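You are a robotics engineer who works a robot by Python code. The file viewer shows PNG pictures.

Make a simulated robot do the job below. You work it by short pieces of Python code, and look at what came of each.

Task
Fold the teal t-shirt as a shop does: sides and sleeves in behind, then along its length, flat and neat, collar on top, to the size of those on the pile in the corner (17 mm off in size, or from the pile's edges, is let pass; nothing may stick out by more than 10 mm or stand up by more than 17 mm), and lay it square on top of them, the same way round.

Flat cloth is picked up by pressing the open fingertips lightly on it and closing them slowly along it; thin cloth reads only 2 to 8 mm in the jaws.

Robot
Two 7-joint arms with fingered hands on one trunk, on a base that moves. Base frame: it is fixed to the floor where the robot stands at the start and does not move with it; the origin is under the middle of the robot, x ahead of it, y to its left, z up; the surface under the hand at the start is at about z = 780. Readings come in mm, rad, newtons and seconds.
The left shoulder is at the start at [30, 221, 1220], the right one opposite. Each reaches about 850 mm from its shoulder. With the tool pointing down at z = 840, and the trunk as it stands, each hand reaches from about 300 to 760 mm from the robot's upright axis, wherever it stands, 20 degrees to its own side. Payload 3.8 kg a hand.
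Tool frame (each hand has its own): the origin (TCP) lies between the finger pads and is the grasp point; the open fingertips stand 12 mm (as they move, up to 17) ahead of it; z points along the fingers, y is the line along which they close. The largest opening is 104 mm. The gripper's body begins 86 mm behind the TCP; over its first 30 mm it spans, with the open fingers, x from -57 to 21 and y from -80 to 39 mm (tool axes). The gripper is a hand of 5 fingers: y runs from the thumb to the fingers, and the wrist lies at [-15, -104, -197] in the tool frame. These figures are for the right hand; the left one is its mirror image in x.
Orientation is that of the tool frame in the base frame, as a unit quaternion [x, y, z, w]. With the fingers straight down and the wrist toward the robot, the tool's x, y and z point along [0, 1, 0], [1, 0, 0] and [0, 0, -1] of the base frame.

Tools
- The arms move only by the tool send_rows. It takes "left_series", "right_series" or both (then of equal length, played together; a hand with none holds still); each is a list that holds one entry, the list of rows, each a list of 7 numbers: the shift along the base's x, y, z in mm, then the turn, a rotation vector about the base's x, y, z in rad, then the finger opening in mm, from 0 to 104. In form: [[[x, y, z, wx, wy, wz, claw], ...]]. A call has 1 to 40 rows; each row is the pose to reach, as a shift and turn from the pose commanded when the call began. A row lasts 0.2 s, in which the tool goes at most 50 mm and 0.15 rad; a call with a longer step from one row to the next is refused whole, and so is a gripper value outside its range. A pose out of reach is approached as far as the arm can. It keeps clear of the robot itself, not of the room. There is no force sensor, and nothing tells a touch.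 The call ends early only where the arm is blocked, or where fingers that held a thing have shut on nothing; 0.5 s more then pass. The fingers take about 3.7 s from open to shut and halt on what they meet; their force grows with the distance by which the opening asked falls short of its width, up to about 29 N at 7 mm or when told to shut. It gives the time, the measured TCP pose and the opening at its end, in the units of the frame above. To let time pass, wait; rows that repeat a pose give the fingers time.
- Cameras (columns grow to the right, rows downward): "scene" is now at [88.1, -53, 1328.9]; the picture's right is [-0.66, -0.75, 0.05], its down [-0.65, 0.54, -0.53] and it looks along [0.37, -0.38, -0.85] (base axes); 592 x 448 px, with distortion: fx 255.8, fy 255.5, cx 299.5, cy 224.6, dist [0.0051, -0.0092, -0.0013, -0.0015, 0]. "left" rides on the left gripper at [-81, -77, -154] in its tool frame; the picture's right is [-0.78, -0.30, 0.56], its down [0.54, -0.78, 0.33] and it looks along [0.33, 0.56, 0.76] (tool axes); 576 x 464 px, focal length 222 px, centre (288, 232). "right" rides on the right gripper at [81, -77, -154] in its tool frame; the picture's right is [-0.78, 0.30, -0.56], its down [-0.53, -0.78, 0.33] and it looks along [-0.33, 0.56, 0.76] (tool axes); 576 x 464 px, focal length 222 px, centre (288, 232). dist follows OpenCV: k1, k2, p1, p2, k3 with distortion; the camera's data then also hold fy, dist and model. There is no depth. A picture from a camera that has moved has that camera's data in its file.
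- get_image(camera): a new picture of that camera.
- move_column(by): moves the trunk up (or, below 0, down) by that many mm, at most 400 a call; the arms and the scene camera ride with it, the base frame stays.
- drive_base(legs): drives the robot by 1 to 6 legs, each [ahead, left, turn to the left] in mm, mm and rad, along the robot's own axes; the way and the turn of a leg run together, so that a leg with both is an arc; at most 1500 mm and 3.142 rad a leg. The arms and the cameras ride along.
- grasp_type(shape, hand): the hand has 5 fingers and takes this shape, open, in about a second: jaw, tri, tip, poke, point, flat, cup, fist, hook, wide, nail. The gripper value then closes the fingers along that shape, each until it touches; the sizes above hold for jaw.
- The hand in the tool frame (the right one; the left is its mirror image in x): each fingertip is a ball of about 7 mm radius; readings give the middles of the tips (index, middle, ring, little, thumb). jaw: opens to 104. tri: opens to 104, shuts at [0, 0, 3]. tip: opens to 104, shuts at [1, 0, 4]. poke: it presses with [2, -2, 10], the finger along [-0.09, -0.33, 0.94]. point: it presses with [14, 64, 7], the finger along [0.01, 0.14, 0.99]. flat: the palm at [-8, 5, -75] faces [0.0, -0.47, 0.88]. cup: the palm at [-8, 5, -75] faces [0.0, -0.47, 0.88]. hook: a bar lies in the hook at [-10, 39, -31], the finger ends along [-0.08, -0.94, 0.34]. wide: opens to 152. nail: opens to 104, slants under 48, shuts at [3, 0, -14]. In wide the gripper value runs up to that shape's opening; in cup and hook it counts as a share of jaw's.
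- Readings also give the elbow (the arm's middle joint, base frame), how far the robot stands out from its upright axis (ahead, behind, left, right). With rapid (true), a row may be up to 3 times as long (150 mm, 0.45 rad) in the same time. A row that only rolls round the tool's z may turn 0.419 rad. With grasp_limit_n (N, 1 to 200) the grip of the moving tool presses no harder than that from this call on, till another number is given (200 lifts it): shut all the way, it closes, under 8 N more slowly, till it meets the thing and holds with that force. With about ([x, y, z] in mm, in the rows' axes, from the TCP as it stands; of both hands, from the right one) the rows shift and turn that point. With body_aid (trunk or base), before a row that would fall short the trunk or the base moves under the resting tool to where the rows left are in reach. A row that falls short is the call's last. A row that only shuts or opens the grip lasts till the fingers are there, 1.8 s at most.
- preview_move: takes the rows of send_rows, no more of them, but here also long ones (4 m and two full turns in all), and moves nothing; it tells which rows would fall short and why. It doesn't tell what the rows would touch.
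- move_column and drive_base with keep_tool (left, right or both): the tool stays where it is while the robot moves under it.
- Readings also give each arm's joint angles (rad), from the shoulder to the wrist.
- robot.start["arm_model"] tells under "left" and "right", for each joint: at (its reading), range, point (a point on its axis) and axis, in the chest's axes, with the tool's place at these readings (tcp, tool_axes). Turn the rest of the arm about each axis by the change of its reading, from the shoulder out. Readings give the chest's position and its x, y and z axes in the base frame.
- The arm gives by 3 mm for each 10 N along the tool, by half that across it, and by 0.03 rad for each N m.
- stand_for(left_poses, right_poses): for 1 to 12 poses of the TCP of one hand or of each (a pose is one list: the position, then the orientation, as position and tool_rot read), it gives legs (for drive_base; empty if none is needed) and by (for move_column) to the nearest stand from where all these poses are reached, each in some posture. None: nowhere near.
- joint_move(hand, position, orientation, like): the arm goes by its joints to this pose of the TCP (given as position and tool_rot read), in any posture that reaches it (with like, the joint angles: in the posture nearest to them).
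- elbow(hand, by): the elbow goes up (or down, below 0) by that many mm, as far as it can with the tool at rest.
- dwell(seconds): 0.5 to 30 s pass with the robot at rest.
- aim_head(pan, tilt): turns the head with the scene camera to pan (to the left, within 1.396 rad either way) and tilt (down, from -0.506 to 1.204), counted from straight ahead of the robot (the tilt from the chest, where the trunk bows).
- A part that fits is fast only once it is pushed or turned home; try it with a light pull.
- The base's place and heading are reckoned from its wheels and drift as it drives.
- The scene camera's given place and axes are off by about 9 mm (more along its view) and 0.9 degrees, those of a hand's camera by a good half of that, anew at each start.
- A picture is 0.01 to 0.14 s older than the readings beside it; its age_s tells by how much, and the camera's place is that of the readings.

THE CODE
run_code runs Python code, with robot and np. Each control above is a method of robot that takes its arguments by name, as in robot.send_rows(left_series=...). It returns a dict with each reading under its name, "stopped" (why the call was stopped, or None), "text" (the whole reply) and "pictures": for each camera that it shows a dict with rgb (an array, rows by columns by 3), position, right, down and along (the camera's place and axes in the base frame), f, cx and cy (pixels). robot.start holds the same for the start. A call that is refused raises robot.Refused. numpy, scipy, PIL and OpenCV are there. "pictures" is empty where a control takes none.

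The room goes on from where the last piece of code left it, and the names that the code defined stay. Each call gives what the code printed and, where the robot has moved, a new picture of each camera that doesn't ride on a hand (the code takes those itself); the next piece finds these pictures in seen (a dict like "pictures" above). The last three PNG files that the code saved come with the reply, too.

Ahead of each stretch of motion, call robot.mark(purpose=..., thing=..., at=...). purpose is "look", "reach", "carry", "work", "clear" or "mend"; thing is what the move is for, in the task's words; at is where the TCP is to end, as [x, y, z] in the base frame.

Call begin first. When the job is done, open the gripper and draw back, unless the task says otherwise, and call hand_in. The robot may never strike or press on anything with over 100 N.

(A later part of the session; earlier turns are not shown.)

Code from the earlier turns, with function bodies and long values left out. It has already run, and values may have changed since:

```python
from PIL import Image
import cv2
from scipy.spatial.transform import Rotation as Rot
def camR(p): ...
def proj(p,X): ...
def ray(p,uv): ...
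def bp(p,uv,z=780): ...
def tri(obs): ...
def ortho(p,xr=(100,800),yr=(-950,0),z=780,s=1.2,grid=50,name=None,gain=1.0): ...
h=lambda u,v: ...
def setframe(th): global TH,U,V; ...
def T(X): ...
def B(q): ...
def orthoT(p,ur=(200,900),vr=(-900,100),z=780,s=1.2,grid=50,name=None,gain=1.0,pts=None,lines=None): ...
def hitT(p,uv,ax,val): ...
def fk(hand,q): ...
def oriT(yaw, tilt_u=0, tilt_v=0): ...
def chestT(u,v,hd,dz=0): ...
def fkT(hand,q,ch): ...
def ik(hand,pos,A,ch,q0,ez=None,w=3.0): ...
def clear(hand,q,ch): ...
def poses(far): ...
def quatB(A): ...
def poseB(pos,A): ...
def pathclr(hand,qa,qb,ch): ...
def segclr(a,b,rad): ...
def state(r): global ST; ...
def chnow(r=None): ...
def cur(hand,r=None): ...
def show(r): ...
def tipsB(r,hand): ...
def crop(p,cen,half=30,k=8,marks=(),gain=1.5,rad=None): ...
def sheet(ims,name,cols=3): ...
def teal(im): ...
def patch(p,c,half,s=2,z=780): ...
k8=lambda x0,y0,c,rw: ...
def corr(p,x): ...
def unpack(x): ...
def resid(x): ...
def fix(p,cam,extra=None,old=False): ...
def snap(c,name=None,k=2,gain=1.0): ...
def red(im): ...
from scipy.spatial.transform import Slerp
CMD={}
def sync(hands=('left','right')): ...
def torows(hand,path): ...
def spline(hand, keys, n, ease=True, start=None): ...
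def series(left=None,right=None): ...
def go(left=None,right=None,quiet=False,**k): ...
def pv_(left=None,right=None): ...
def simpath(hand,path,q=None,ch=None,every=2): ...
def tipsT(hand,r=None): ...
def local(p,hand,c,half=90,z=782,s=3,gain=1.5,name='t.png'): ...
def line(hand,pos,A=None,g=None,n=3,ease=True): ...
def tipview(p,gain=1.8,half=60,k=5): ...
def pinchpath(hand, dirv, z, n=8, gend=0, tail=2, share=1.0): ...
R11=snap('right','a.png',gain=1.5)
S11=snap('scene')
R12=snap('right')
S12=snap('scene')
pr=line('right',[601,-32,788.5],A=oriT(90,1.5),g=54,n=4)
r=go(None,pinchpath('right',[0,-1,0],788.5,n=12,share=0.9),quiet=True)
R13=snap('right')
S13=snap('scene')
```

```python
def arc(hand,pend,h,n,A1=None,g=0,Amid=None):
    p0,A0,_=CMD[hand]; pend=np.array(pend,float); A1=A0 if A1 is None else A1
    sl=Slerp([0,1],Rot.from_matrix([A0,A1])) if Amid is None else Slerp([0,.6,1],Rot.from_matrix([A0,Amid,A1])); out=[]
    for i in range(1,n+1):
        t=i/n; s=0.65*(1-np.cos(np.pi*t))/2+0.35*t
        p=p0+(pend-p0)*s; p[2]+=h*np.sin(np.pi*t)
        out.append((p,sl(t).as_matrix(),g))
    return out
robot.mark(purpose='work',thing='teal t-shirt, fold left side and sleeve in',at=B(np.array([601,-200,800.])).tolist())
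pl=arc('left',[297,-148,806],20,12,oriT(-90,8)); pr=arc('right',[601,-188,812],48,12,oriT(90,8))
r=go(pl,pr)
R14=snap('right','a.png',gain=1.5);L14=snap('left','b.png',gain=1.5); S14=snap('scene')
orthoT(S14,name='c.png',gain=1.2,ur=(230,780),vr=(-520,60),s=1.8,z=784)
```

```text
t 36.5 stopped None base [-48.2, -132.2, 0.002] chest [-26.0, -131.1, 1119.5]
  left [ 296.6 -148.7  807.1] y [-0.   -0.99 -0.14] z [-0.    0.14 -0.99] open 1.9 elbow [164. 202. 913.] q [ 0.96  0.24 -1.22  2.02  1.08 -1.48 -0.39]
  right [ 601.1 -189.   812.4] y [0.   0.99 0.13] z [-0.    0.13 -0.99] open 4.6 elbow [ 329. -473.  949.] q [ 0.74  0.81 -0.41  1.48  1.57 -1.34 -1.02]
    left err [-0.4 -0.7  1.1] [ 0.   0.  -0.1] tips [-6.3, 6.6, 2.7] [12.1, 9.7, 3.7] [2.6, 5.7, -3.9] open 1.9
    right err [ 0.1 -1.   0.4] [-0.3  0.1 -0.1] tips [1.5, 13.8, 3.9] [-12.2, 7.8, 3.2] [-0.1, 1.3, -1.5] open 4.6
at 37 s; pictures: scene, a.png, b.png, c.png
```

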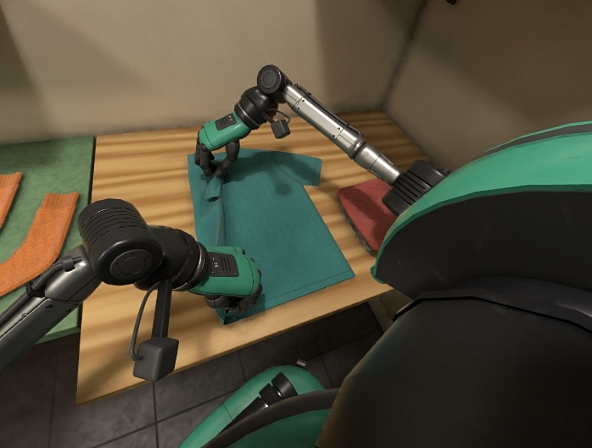

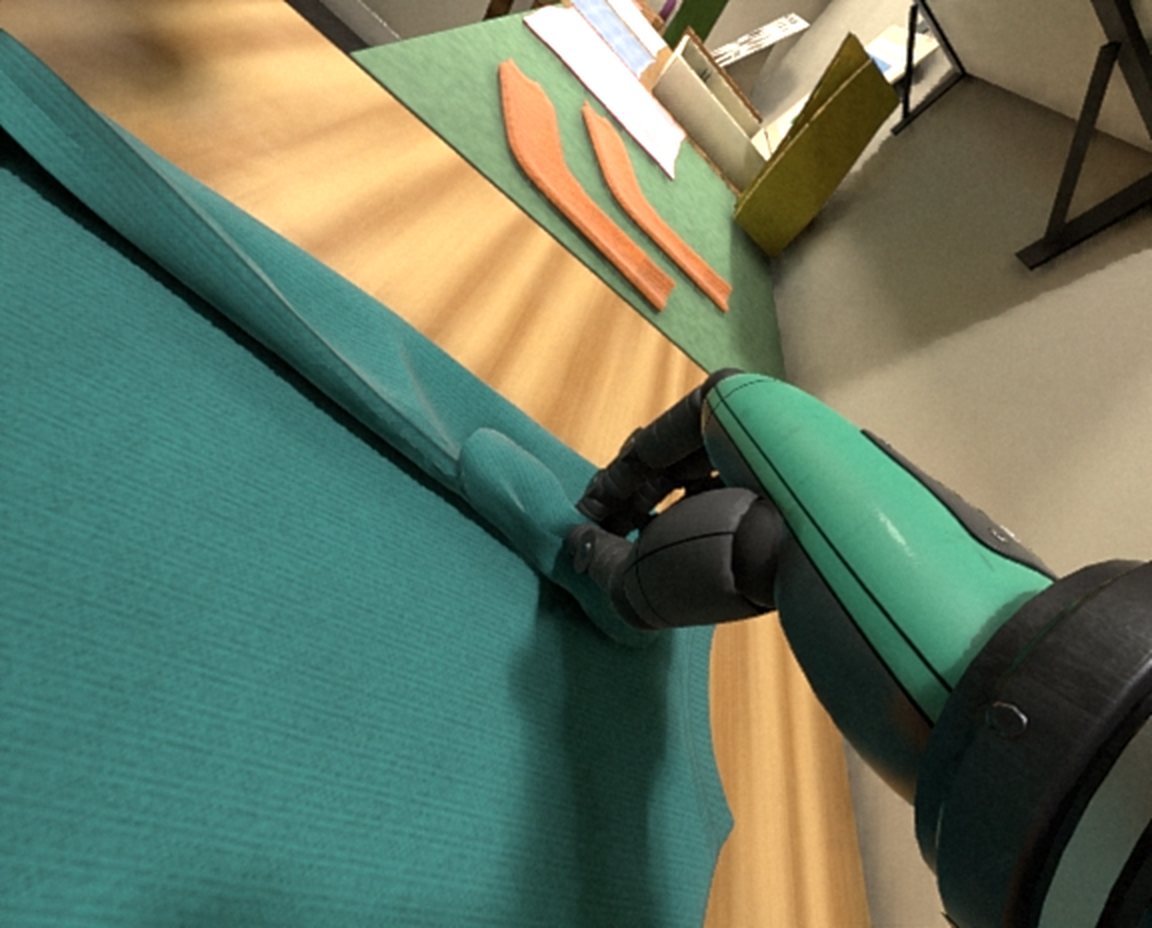

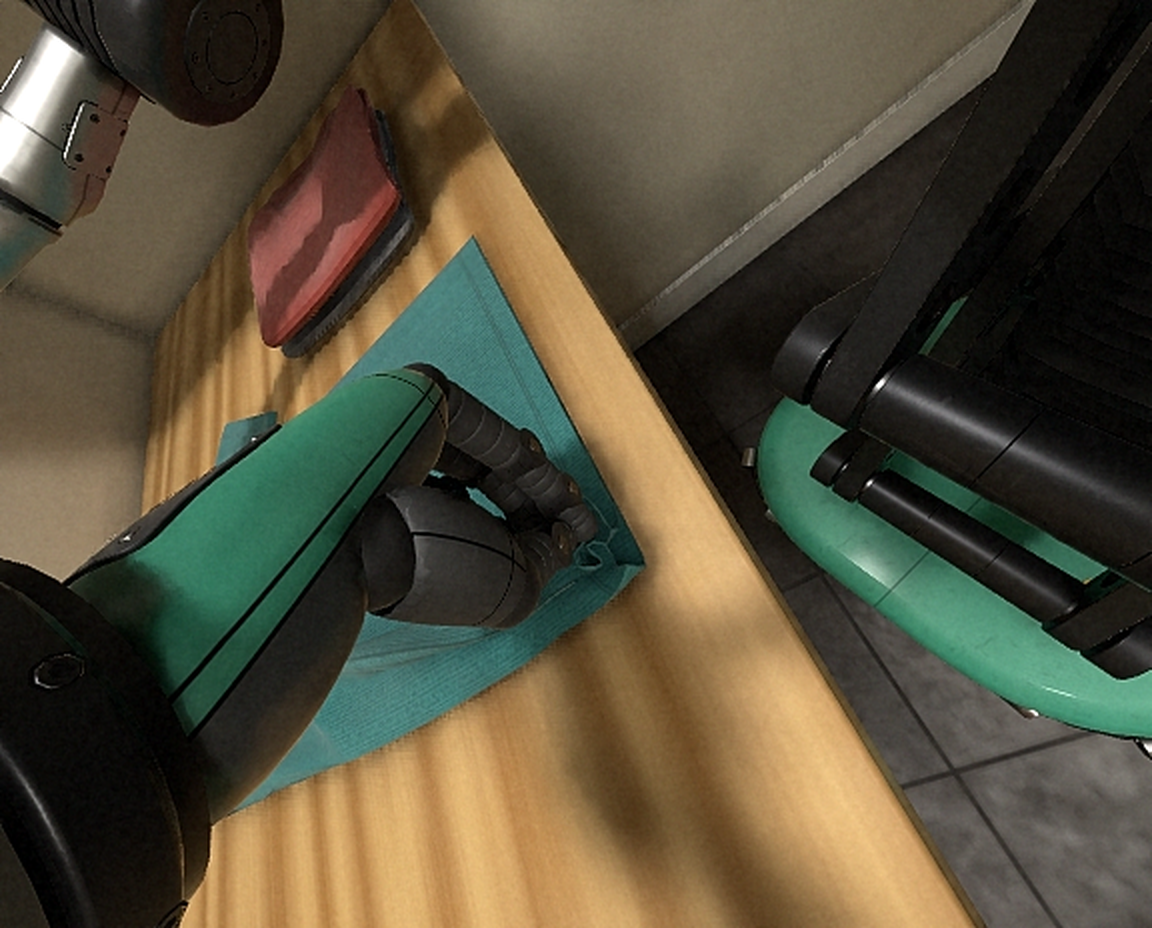

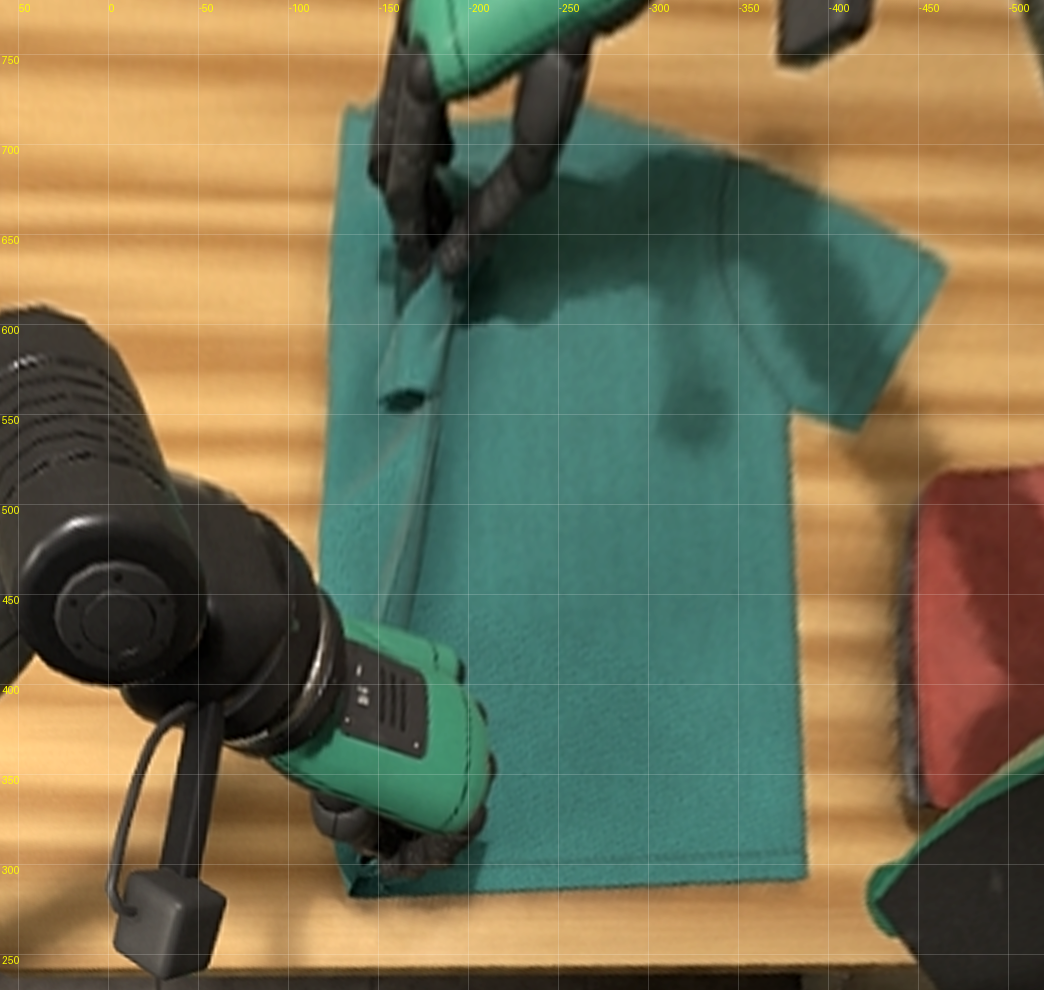

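```python
pl=spline('left',[(0.25,[297,-152,800],oriT(-90,2),0),(1,[297,-186,802],oriT(-90,-8),40)],10,ease=False)
pr=spline('right',[(0.25,[601,-191,801],oriT(90,2),0),(1,[601,-211,802],oriT(90,-8),40)],10,ease=False)
r=go(pl,pr,quiet=True)
def three(zo=784):
    global Rn,Ln,Sn
    Rn=snap('right');Ln=snap('left'); Sn=snap('scene')
    sheet([crop(Rn,(250,250),130,3,gain=1.6),crop(Ln,(280,290),130,3,gain=1.6)],'a.png',2)
    orthoT(Sn,name='c.png',gain=1.25,ur=(230,780),vr=(-520,60),s=1.8,z=zo)
three()
```

```text
left err [ 0.5 -0.9  1.1] [0.  0.2 0. ] tips [-6.1, 26.8, 4.1] [11.3, 27.1, 4.1] [-0.4, -27.4, 2.6] open 40.8
    right err [ 0.1 -0.   0.7] [-0.  -0.1  0. ] tips [5.6, 27.0, 3.7] [-11.2, 28.0, 3.1] [0.4, -28.3, 3.5] open 40.5
at 40 s; pictures: scene, a.png, c.png
```

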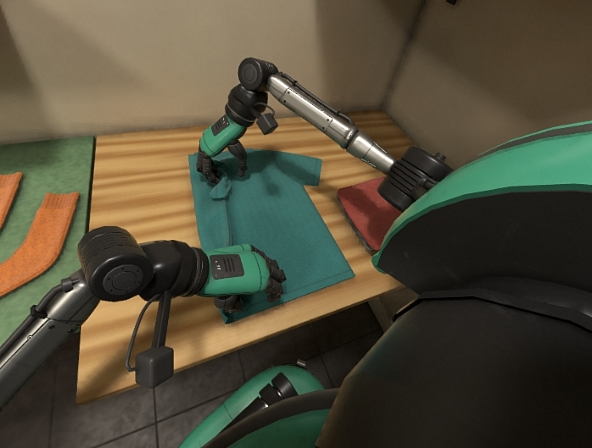

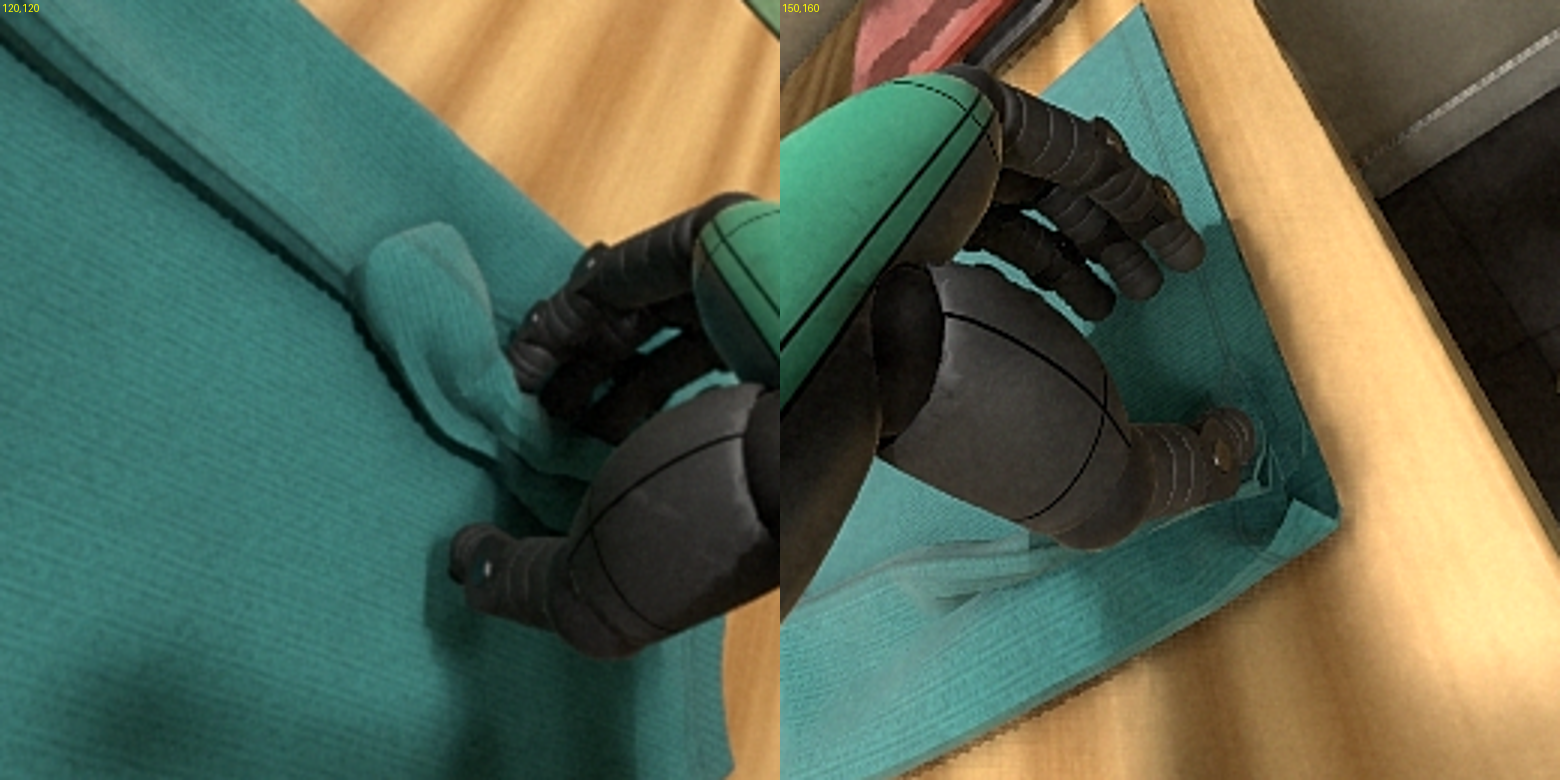

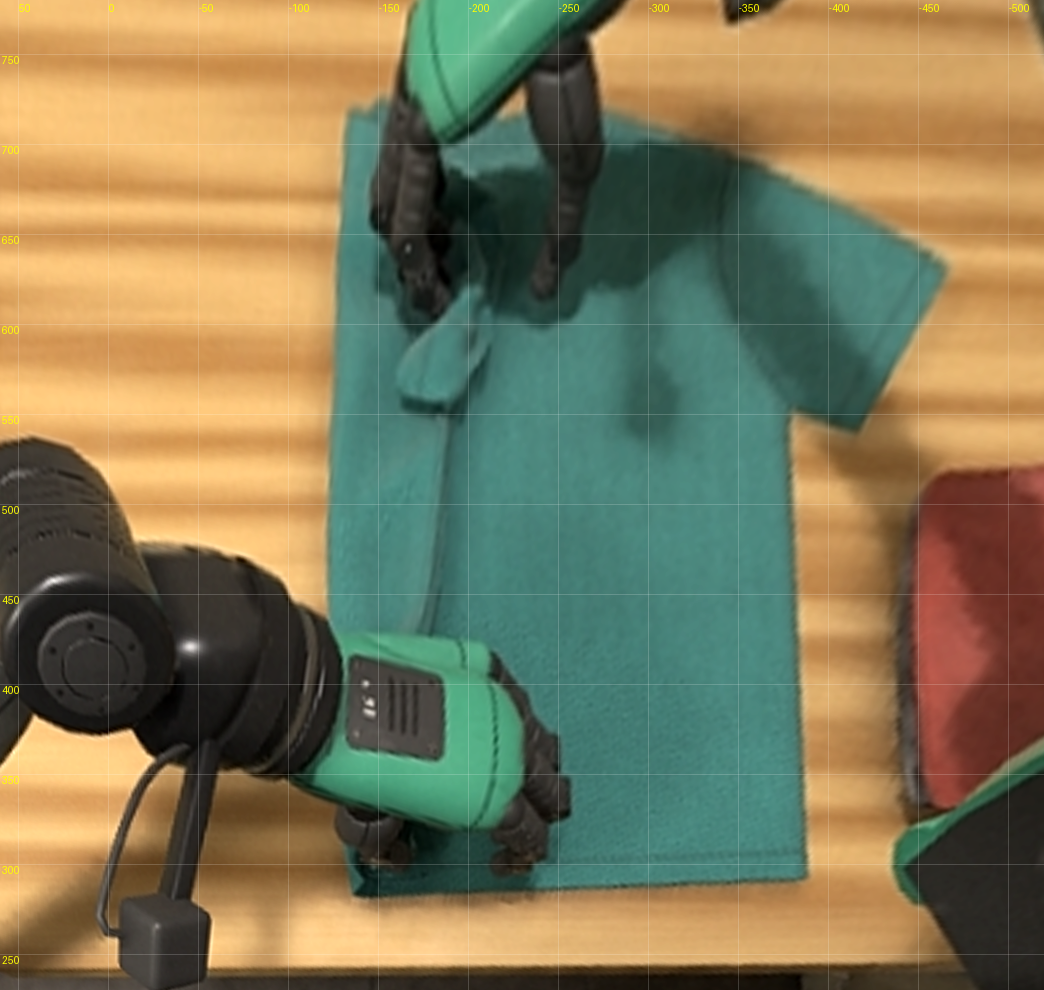

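```python
pl=spline('left',[(0.5,[297,-200,803],oriT(-90,-8),40),(1,[297,-216,808],oriT(-90,-8),40)],5,ease=False)
pr=spline('right',[(0.5,[600,-227,803],oriT(90,-8),40),(1,[599,-245,807],oriT(90,-8),40)],5,ease=False)
r=go(pl,pr,quiet=True)
three()
```

```text
left err [-0.2 -0.7  0.7] [0.  0.2 0. ] tips [-6.1, 26.8, 4.1] [11.3, 27.1, 4.1] [-0.4, -27.4, 2.6] open 40.9
    right err [ 0.  -0.3  0. ] [ 0.1 -0.1 -0.1] tips [5.6, 27.0, 3.7] [-11.3, 26.5, 3.9] [0.4, -28.3, 3.5] open 41.2
at 41 s; pictures: scene, a.png, c.png
```

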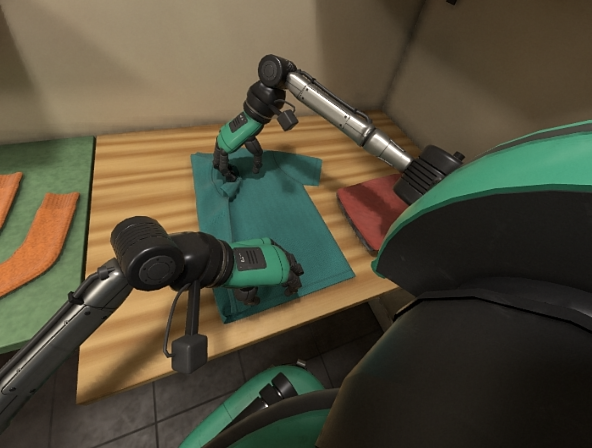

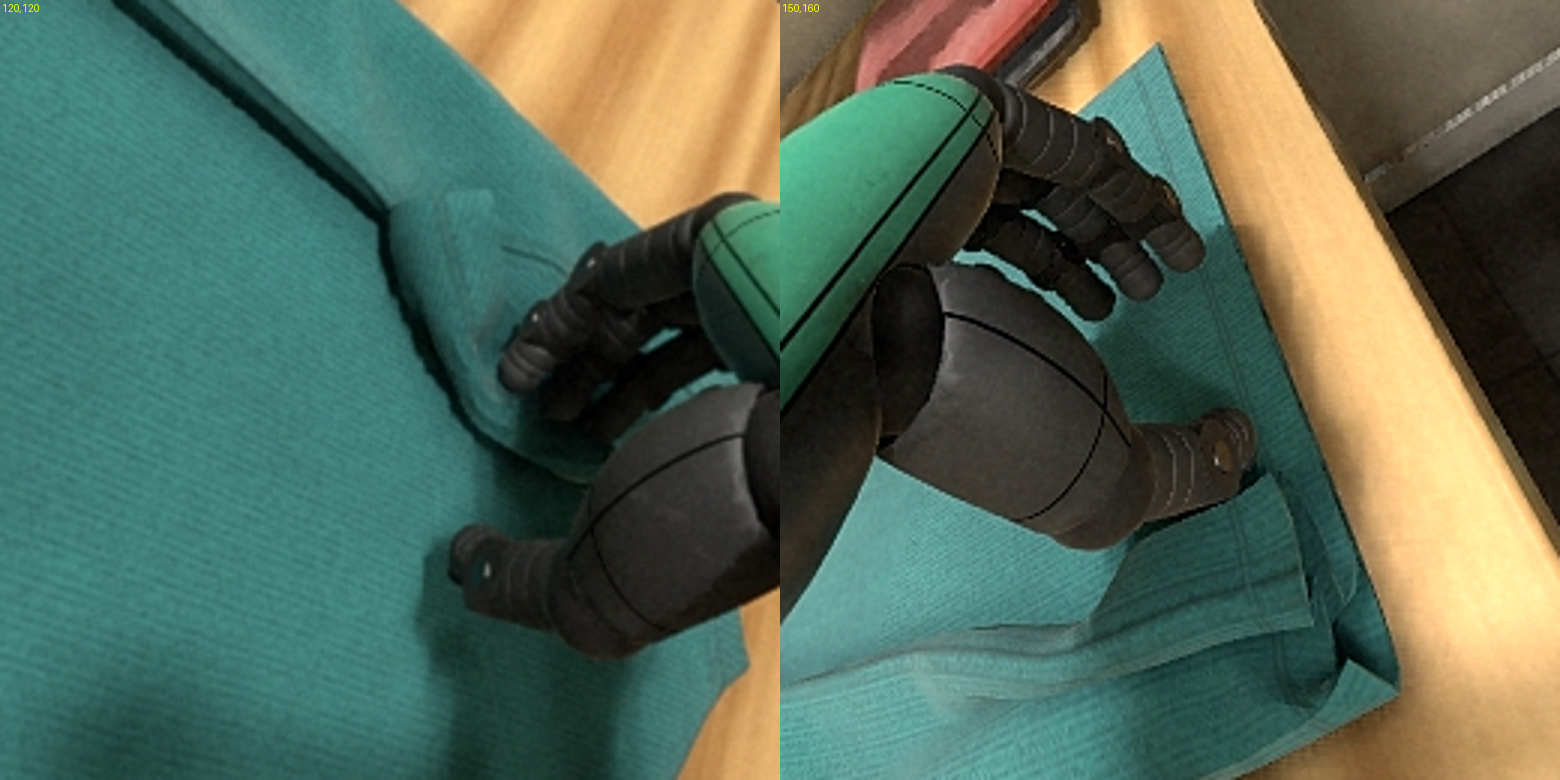

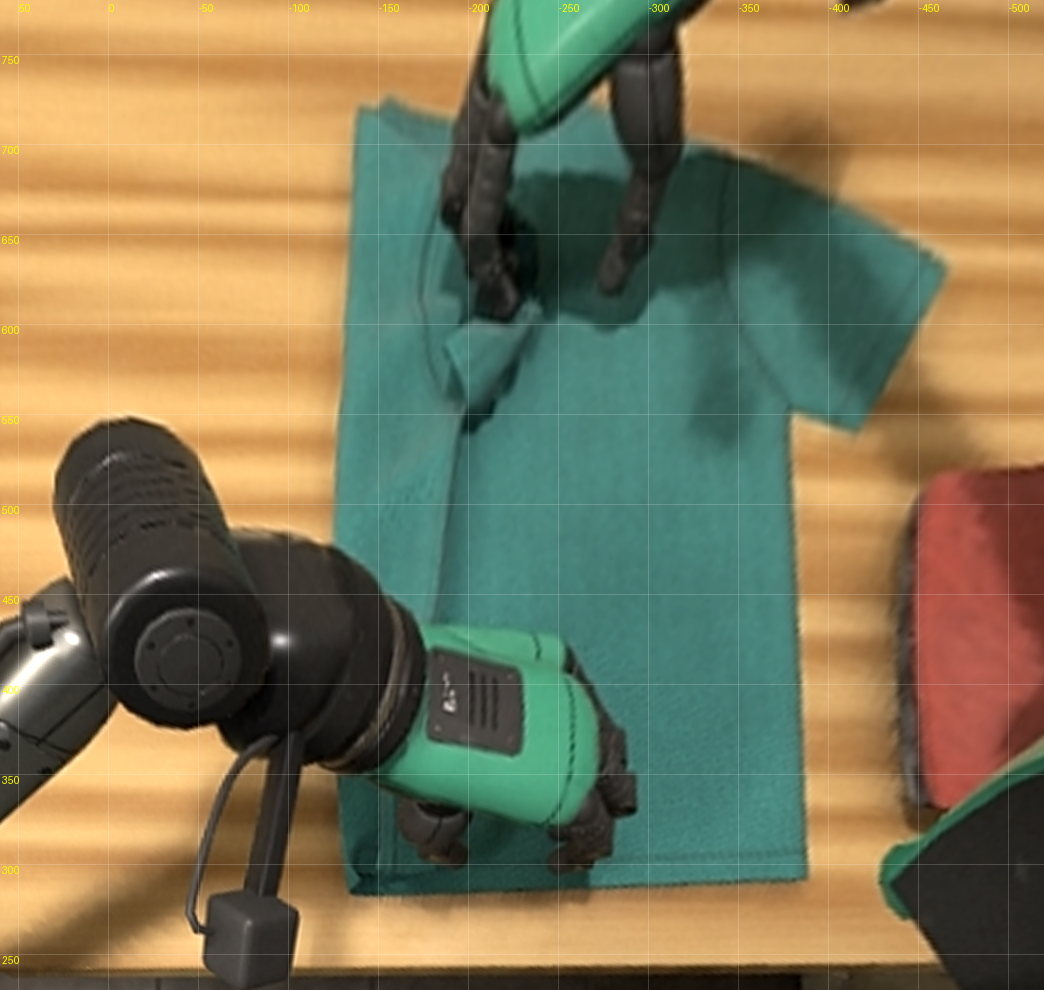

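```python
pl=spline('left',[(0.4,[297,-226,815],oriT(-90,-6),34),(1,[290,-205,850],oriT(-90,0),14)],9,ease=False)
pr=spline('right',[(0.3,[596,-268,806],oriT(90,-8),40),(0.6,[594,-292,806],oriT(90,-8),40),(1,[600,-310,840],oriT(90,-4),40)],9,ease=False)
r=go(pl,pr,quiet=True)
three()
```

```text
left err [ 0.3 -0.6  1.1] [-0.1 -0.1  0.1] tips [-5.6, 12.7, 3.7] [11.6, 14.1, 4.0] [0.0, -12.9, 2.1] open 14.8
    right err [ 0.4 -0.2  0.4] [0.2 0.2 0.1] tips [5.6, 27.0, 3.7] [-11.3, 26.5, 3.9] [0.4, -28.3, 3.5] open 41.2
at 44 s; pictures: scene, a.png, c.png
```

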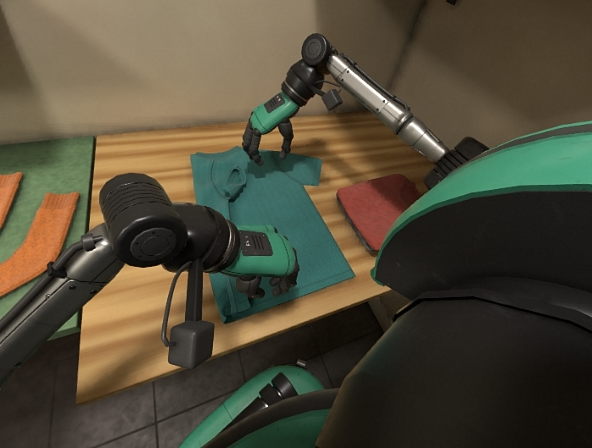

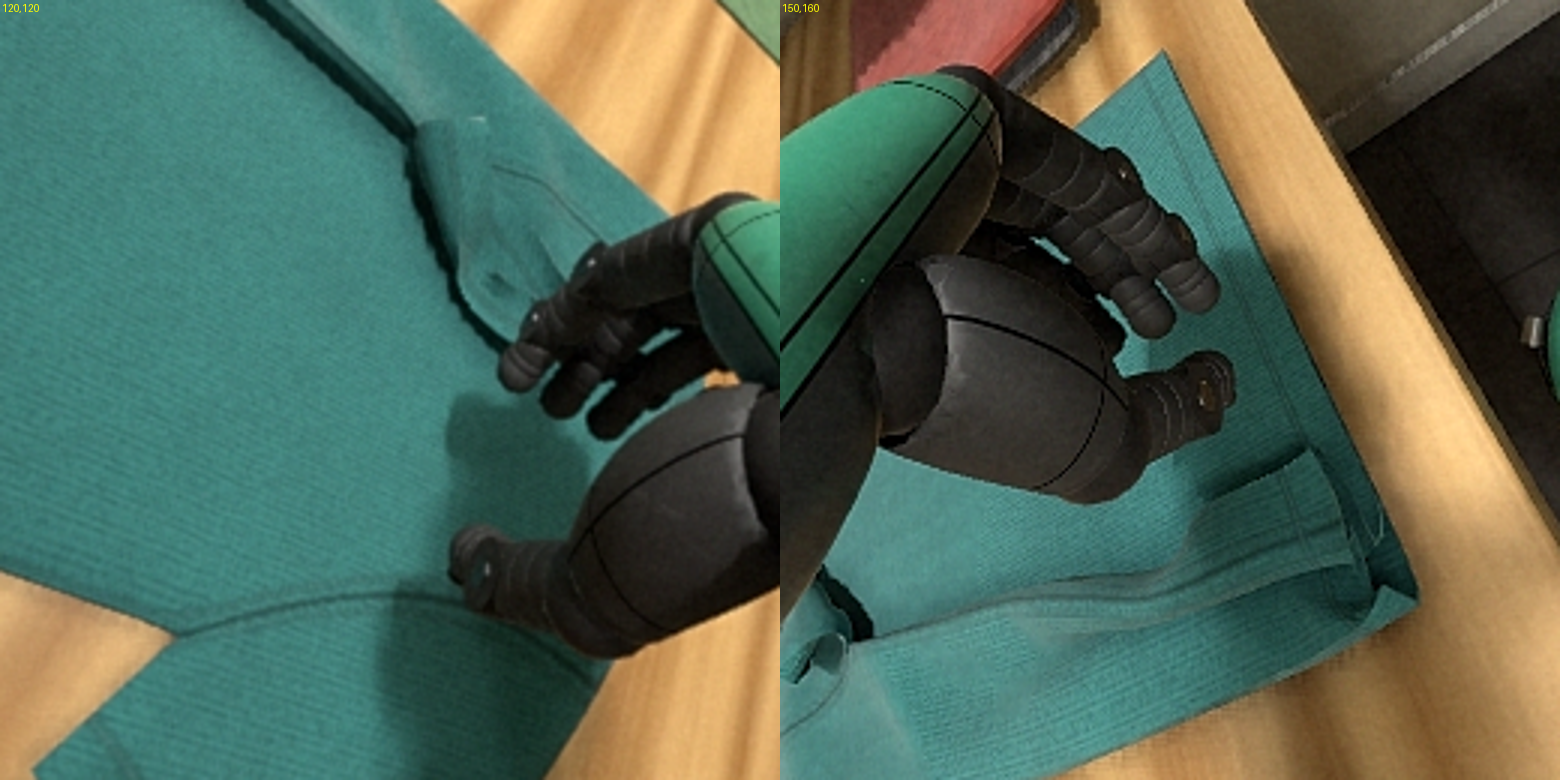

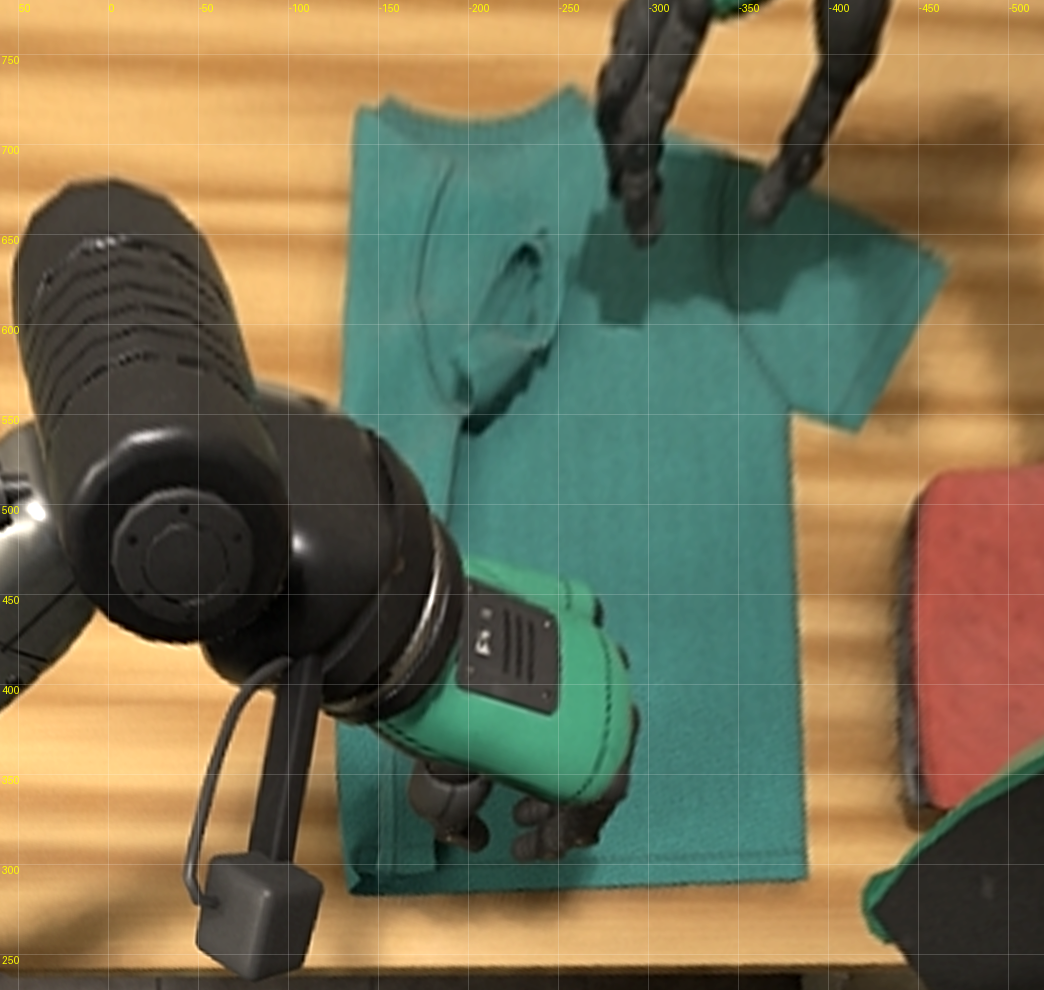

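```python
def big(p,box,k,gain=1.5,gamma=1.0,name=None):
    a=np.clip(p['rgb']/255.*gain,0,1)**gamma
    im=Image.fromarray((a*255).astype(np.uint8)).crop(box); im=im.resize((im.width*k,im.height*k),Image.BICUBIC)
    if name: im.save(name)
    return im
def avg(c,n=6):
    ps=[snap(c) for _ in range(n)]; p=dict(ps[0]); p['rgb']=np.mean([q['rgb'] for q in ps],0).astype(np.float32); return p
Sa,Ra,La=avg('scene'),avg('right'),avg('left')
print(np.abs(Sa['rgb']-Sn['rgb']).mean())
def enh(p,box,k):
    a=p['rgb'][box[1]:box[3],box[0]:box[2]].astype(np.float32)
    m=teal(a)>0.8; g=a[...,1]; l,hh=np.percentile(g[m],[1,99.7])
    a=np.clip((a-l*0.6)/(hh-l*0.6),0,1)
    return Image.fromarray(cv2.resize((a*255).astype(np.uint8),None,fx=k,fy=k,interpolation=cv2.INTER_CUBIC))
enh(Sa,(180,135,280,225),11).save('a.png'); enh(Ra,(220,130,350,260),8).save('b.png'); enh(La,(130,280,380,430),5).save('c.png')
```

```text
0.6530017
at 44 s; pictures: a.png, b.png, c.png
```

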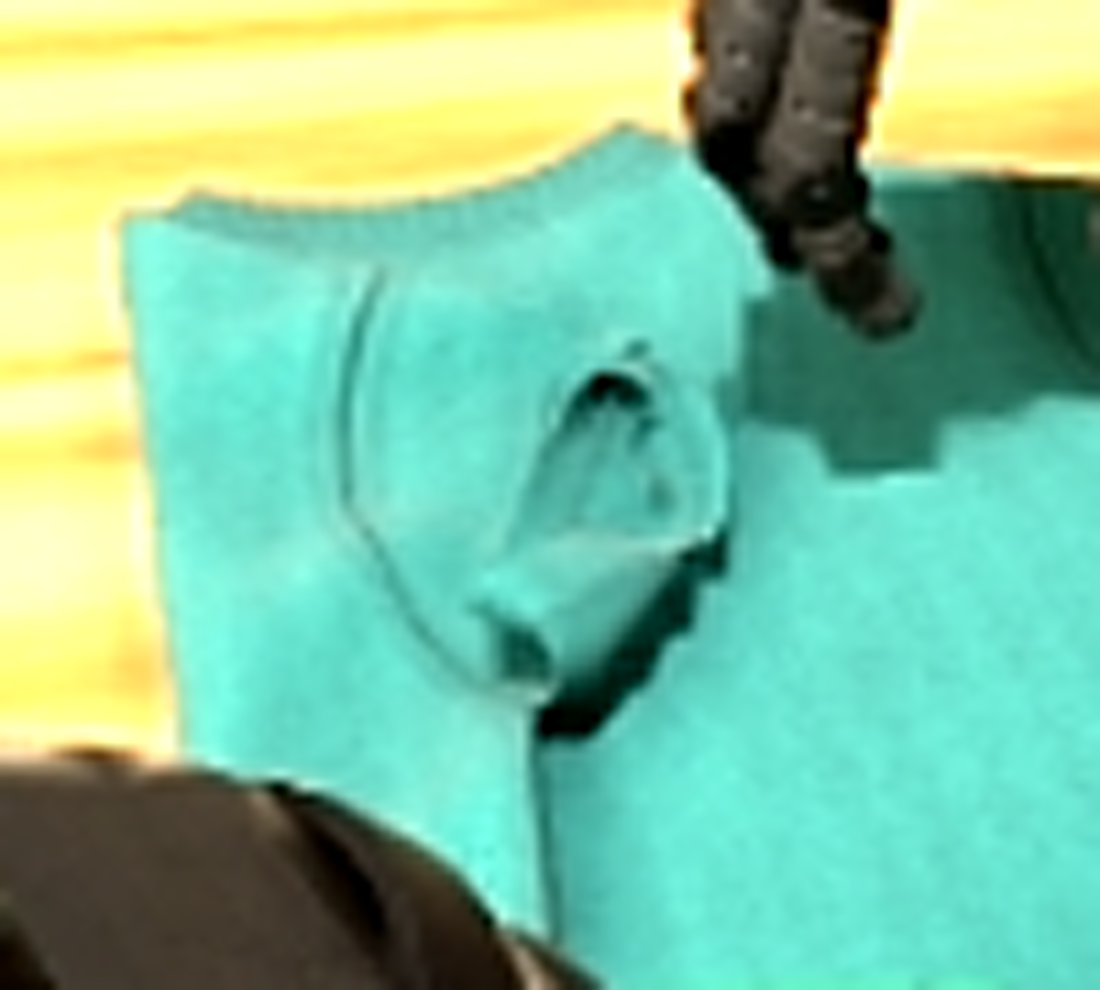

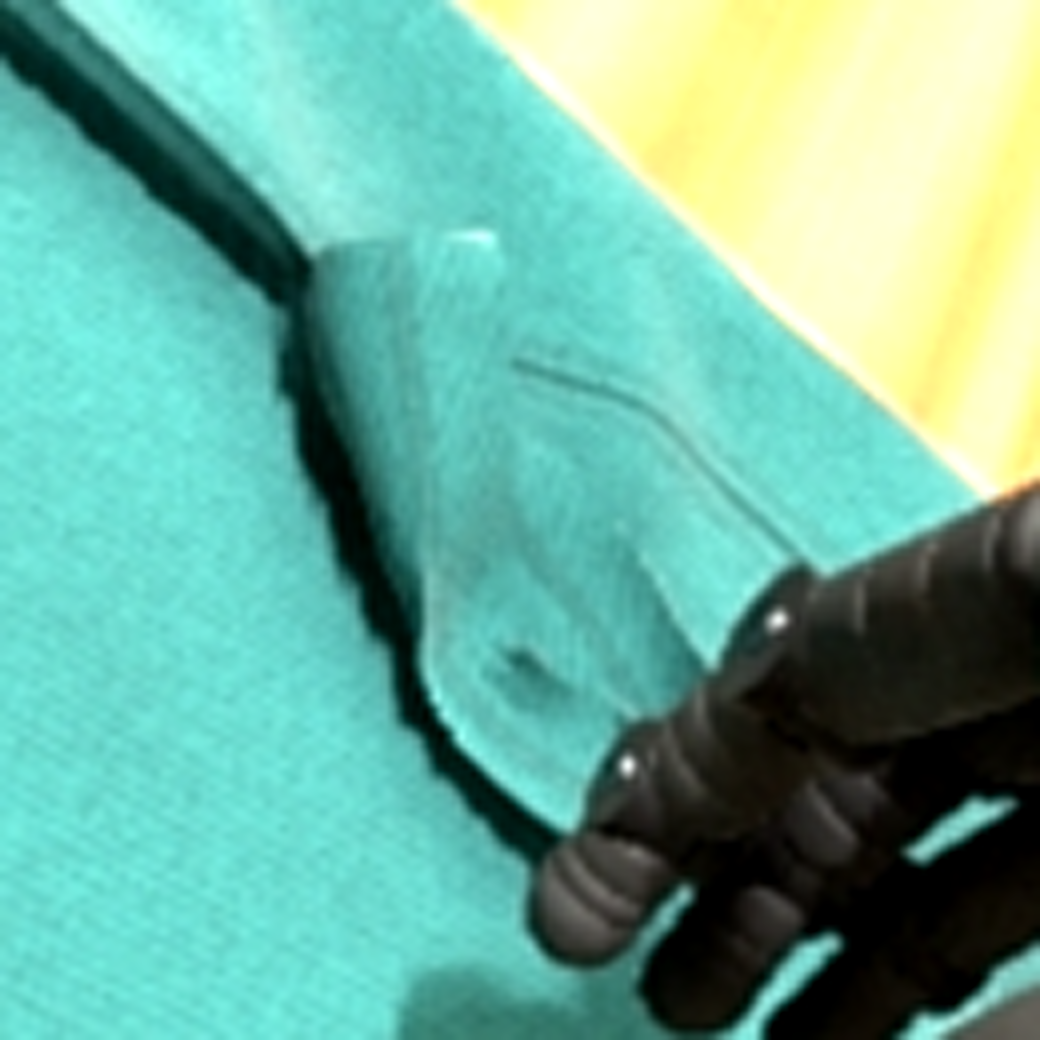

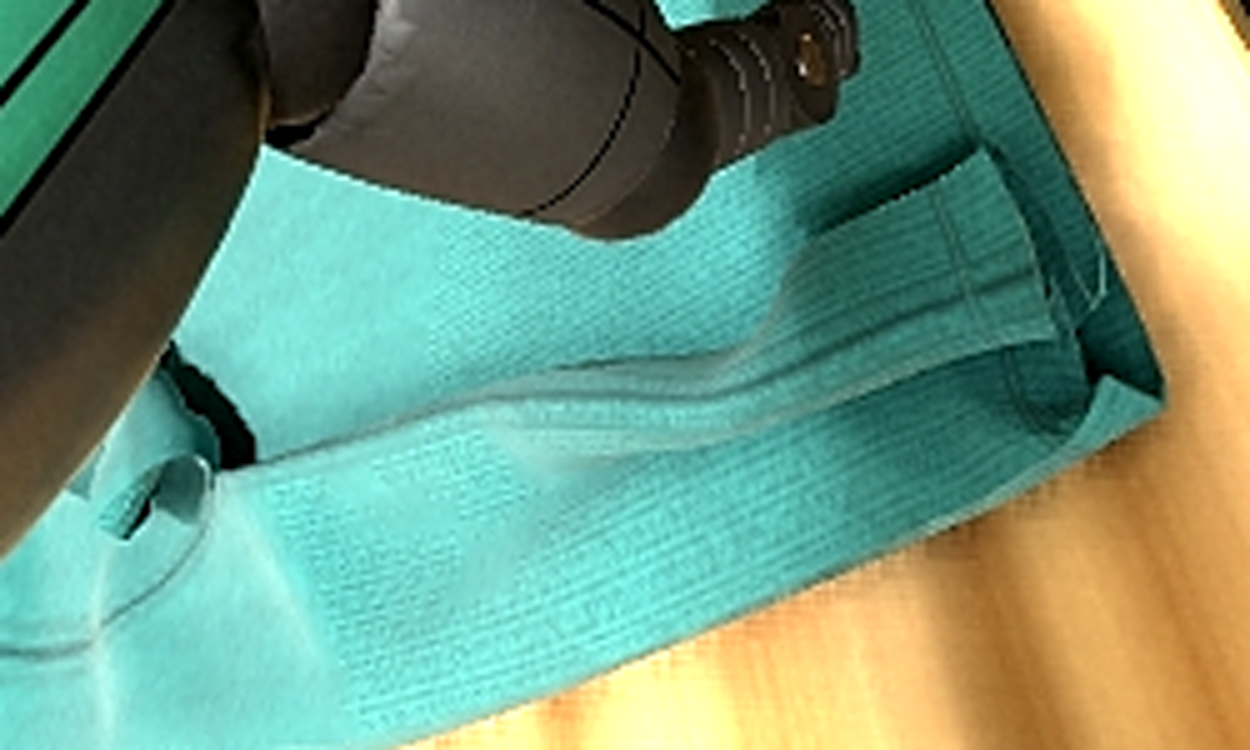

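```python
def tt(obs):
    X,e=tri(obs); return T(X).round(1),np.round(e,1)
print('armpit',tt([(Sa,(228.1,198.1)),(Ra,(258.3,162.3)),(La,(172.5,373.5))]))
print('low corner',tt([(Sa,(223.1,189.0)),(Ra,(281.6,159.1)),(La,(154.5,387.1))]))
print('seam kink',tt([(Sa,(211.3,180.4)),(Ra,(300.8,180.5)),(La,(149.5,407.5))]))
enh(Sa,(200,260,290,335),12).save('a.png')
sheet([local(La,None,(340,-170),half=75,z=790,s=4,gain=1.9),local(Sa,None,(340,-170),half=75,z=790,s=4,gain=1.9)],'b.png',2)
big(Ra,(0,0,576,464),2,1.6,name='c.png')
print(T(Sa['position']),T(La['position']),T(Ra['position']))
```

```text
armpit (array([ 534.8, -195.1,  797.4]), array([3. , 1.1, 2.3]))
low corner (array([ 551.8, -186.6,  812.4]), array([3.2, 2.5, 3.4]))
seam kink (array([ 594.7, -170.4,  794.5]), array([6.4, 3.4, 3.6]))
[ 146.59105862 -152.37058319 1225.35299888] [ 210.32021607 -129.89807572 1000.21456846] [ 519.55222264 -376.02023818  996.97676614]
at 44 s; pictures: a.png, b.png, c.png
```

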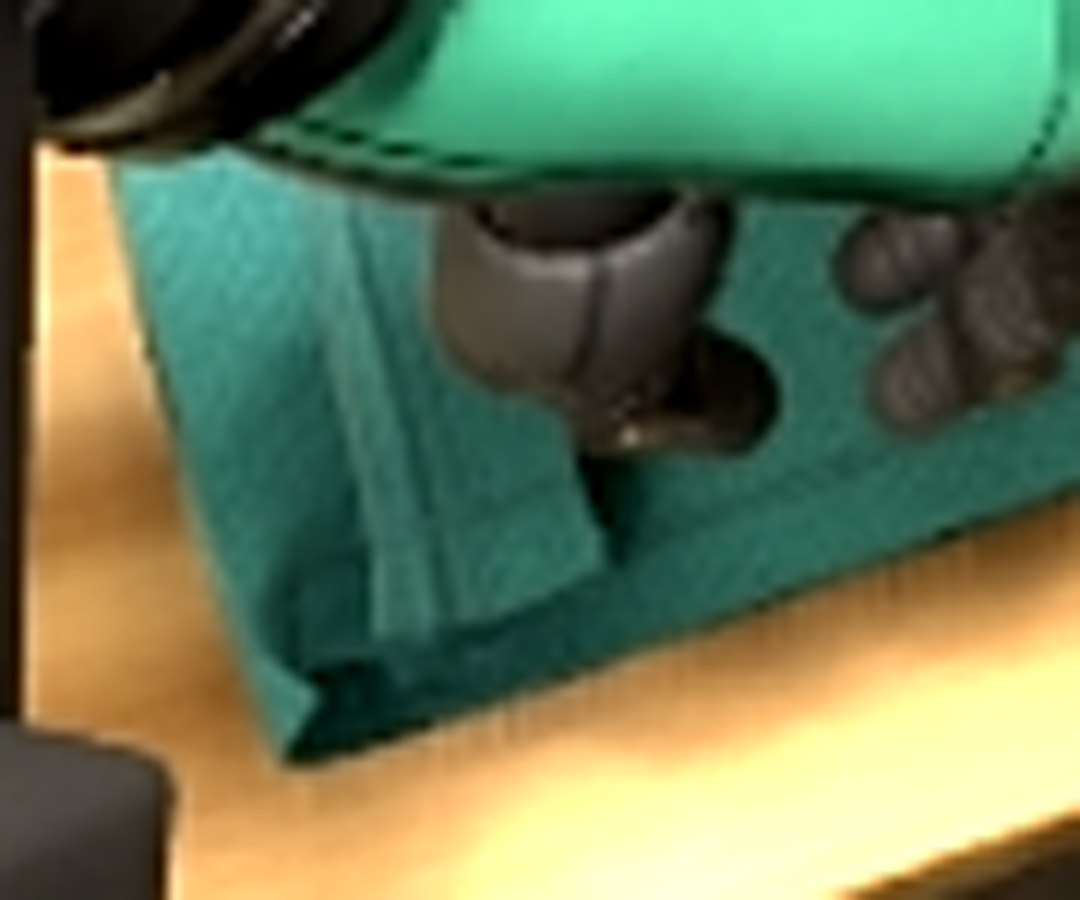

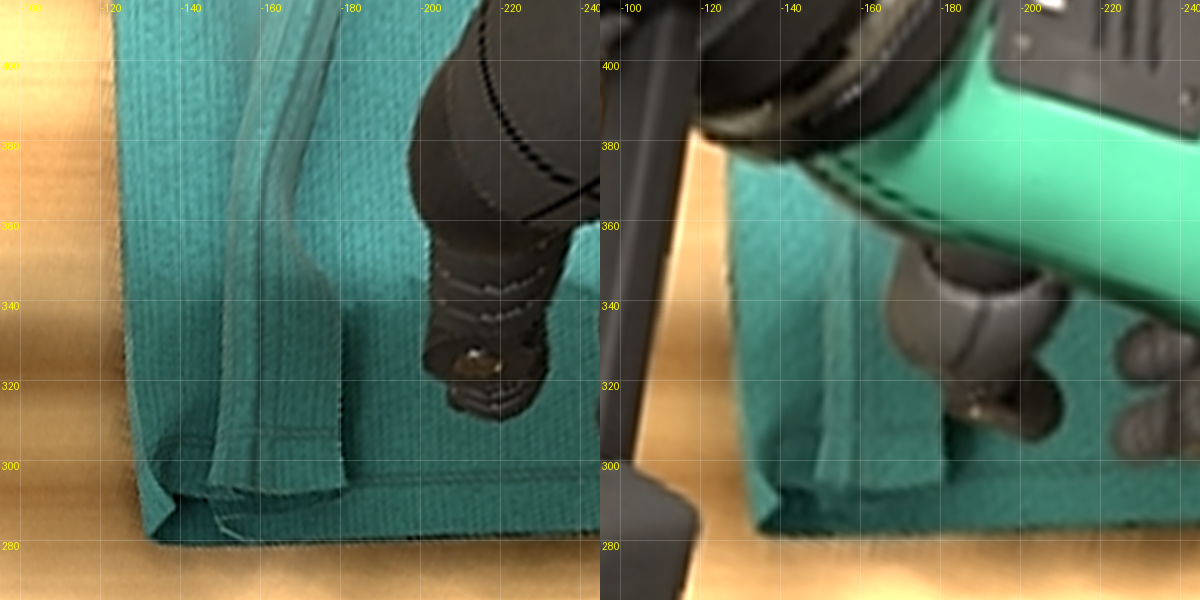

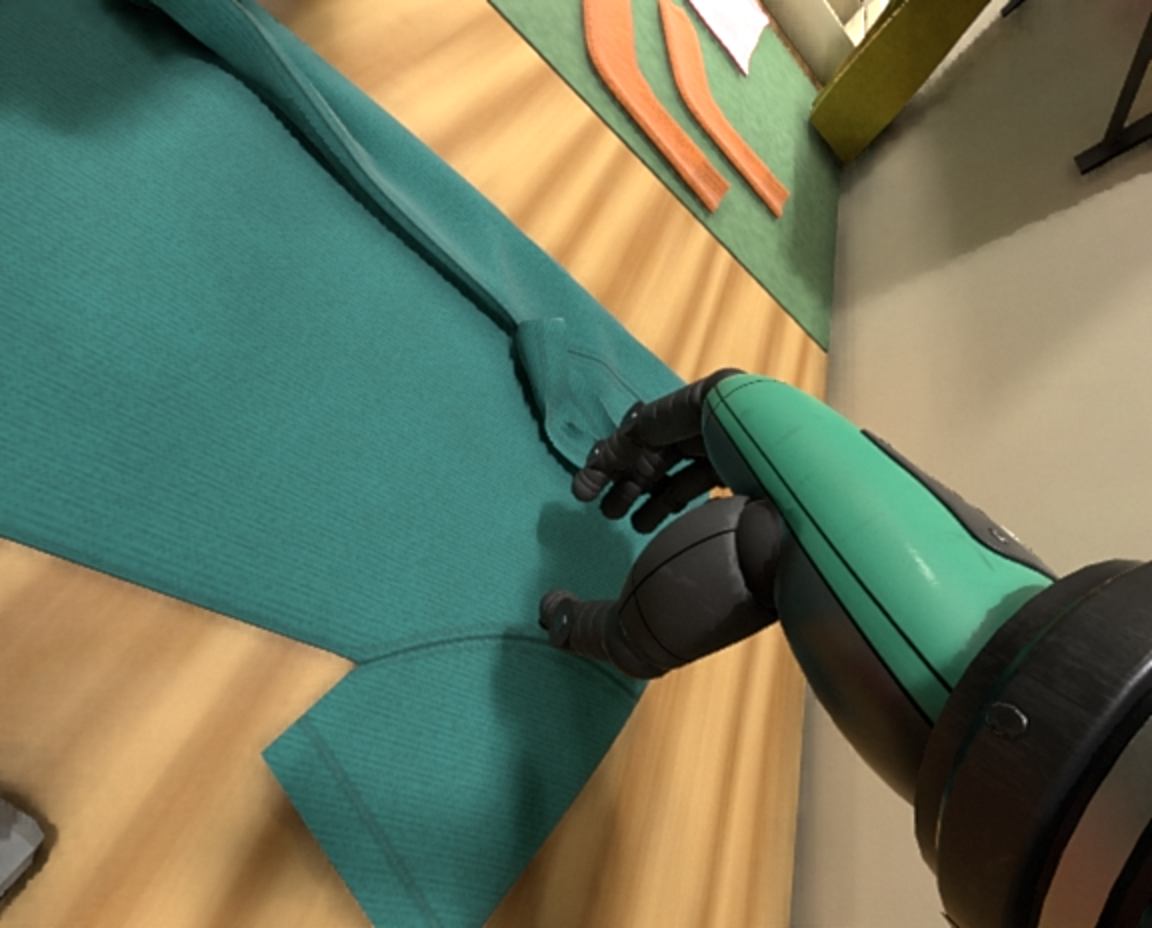

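```python
TZ={'left':(2.6,4.0),'right':(3.4,3.8)}
def digits(hand,Tt,Tf):
    # thumb centre and (index/middle) line point -> TCP pose and opening
    Tt=np.array(Tt,float);Tf=np.array(Tf,float); d=Tf-Tt; n=np.linalg.norm(d); g=n-14.3
    zt,zf=TZ[hand]; hdir=d*[1,1,0]; hdir/=np.linalg.norm(hdir)
    a=np.arcsin(d[2]/n)+np.arctan2(zf-zt,n)
    y=hdir*np.cos(a)+np.array([0,0,np.sin(a)]); z=hdir*np.sin(a)-np.array([0,0,np.cos(a)])
    A=np.stack([np.cross(y,z),y,z],1)
    return Tt-A@np.array([0,-n/2,zt]),A,g
def dpath(hand,a,b,n):
    return [digits(hand,np.array(a[0])+(np.array(b[0])-np.array(a[0]))*t,np.array(a[1])+(np.array(b[1])-np.array(a[1]))*t) for t in np.arange(1,n+1)/n]
def approach(hand,pose,n,up=25,via=None):
    p,A,g=pose
    keys=[(0.72,p+[0,0,up],A,g),(1,p,A,g)]
    if via is not None: keys=[via]+keys
    return spline(hand,keys,n)
robot.mark(purpose='mend',thing='teal t-shirt, smooth the left flap',at=B(np.array([682,-195,790.])).tolist())
la=([303,-141,788.2],[303,-170,792.7]); lb=([303,-141,788.2],[303,-186,791.5])
ra=([680,-240,786.2],[680,-180,788.2]); rb=([680,-240,786.2],[680,-163,788.2])
pl=approach('left',digits('left',*la),9); pr=approach('right',digits('right',*ra),9)
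pv_(pl,pr)
r=go(pl,pr,quiet=True)
three()
```

```text
every row is in reach
left fingertips at the last pose, as now bent (base frame): [[221.0, -260.0, 793.0], [237.0, -267.0, 793.0], [252.0, -272.0, 797.0], [267.0, -277.0, 809.0], [236.0, -238.0, 789.0]]
right fingertips at the last pose, as now bent (base frame): [[571.0, -403.0, 788.0], [587.0, -408.0, 788.0], [602.0, -414.0, 792.0], [617.0, -418.0, 804.0], [558.0, -456.0, 787.0]]
    left err [-0.3 -0.5  0.6] [ 0.2 -0.   0.1] tips [-6.2, 13.4, 3.6] [11.6, 14.1, 4.0] [0.1, -14.0, 2.7] open 15.0
    right err [-0.4 -0.1  1.6] [-0.1  0.   0.1] tips [5.8, 29.1, 4.5] [-10.5, 29.9, 4.0] [-0.2, -31.0, 3.7] open 45.9
at 46 s; pictures: scene, a.png, c.png
```

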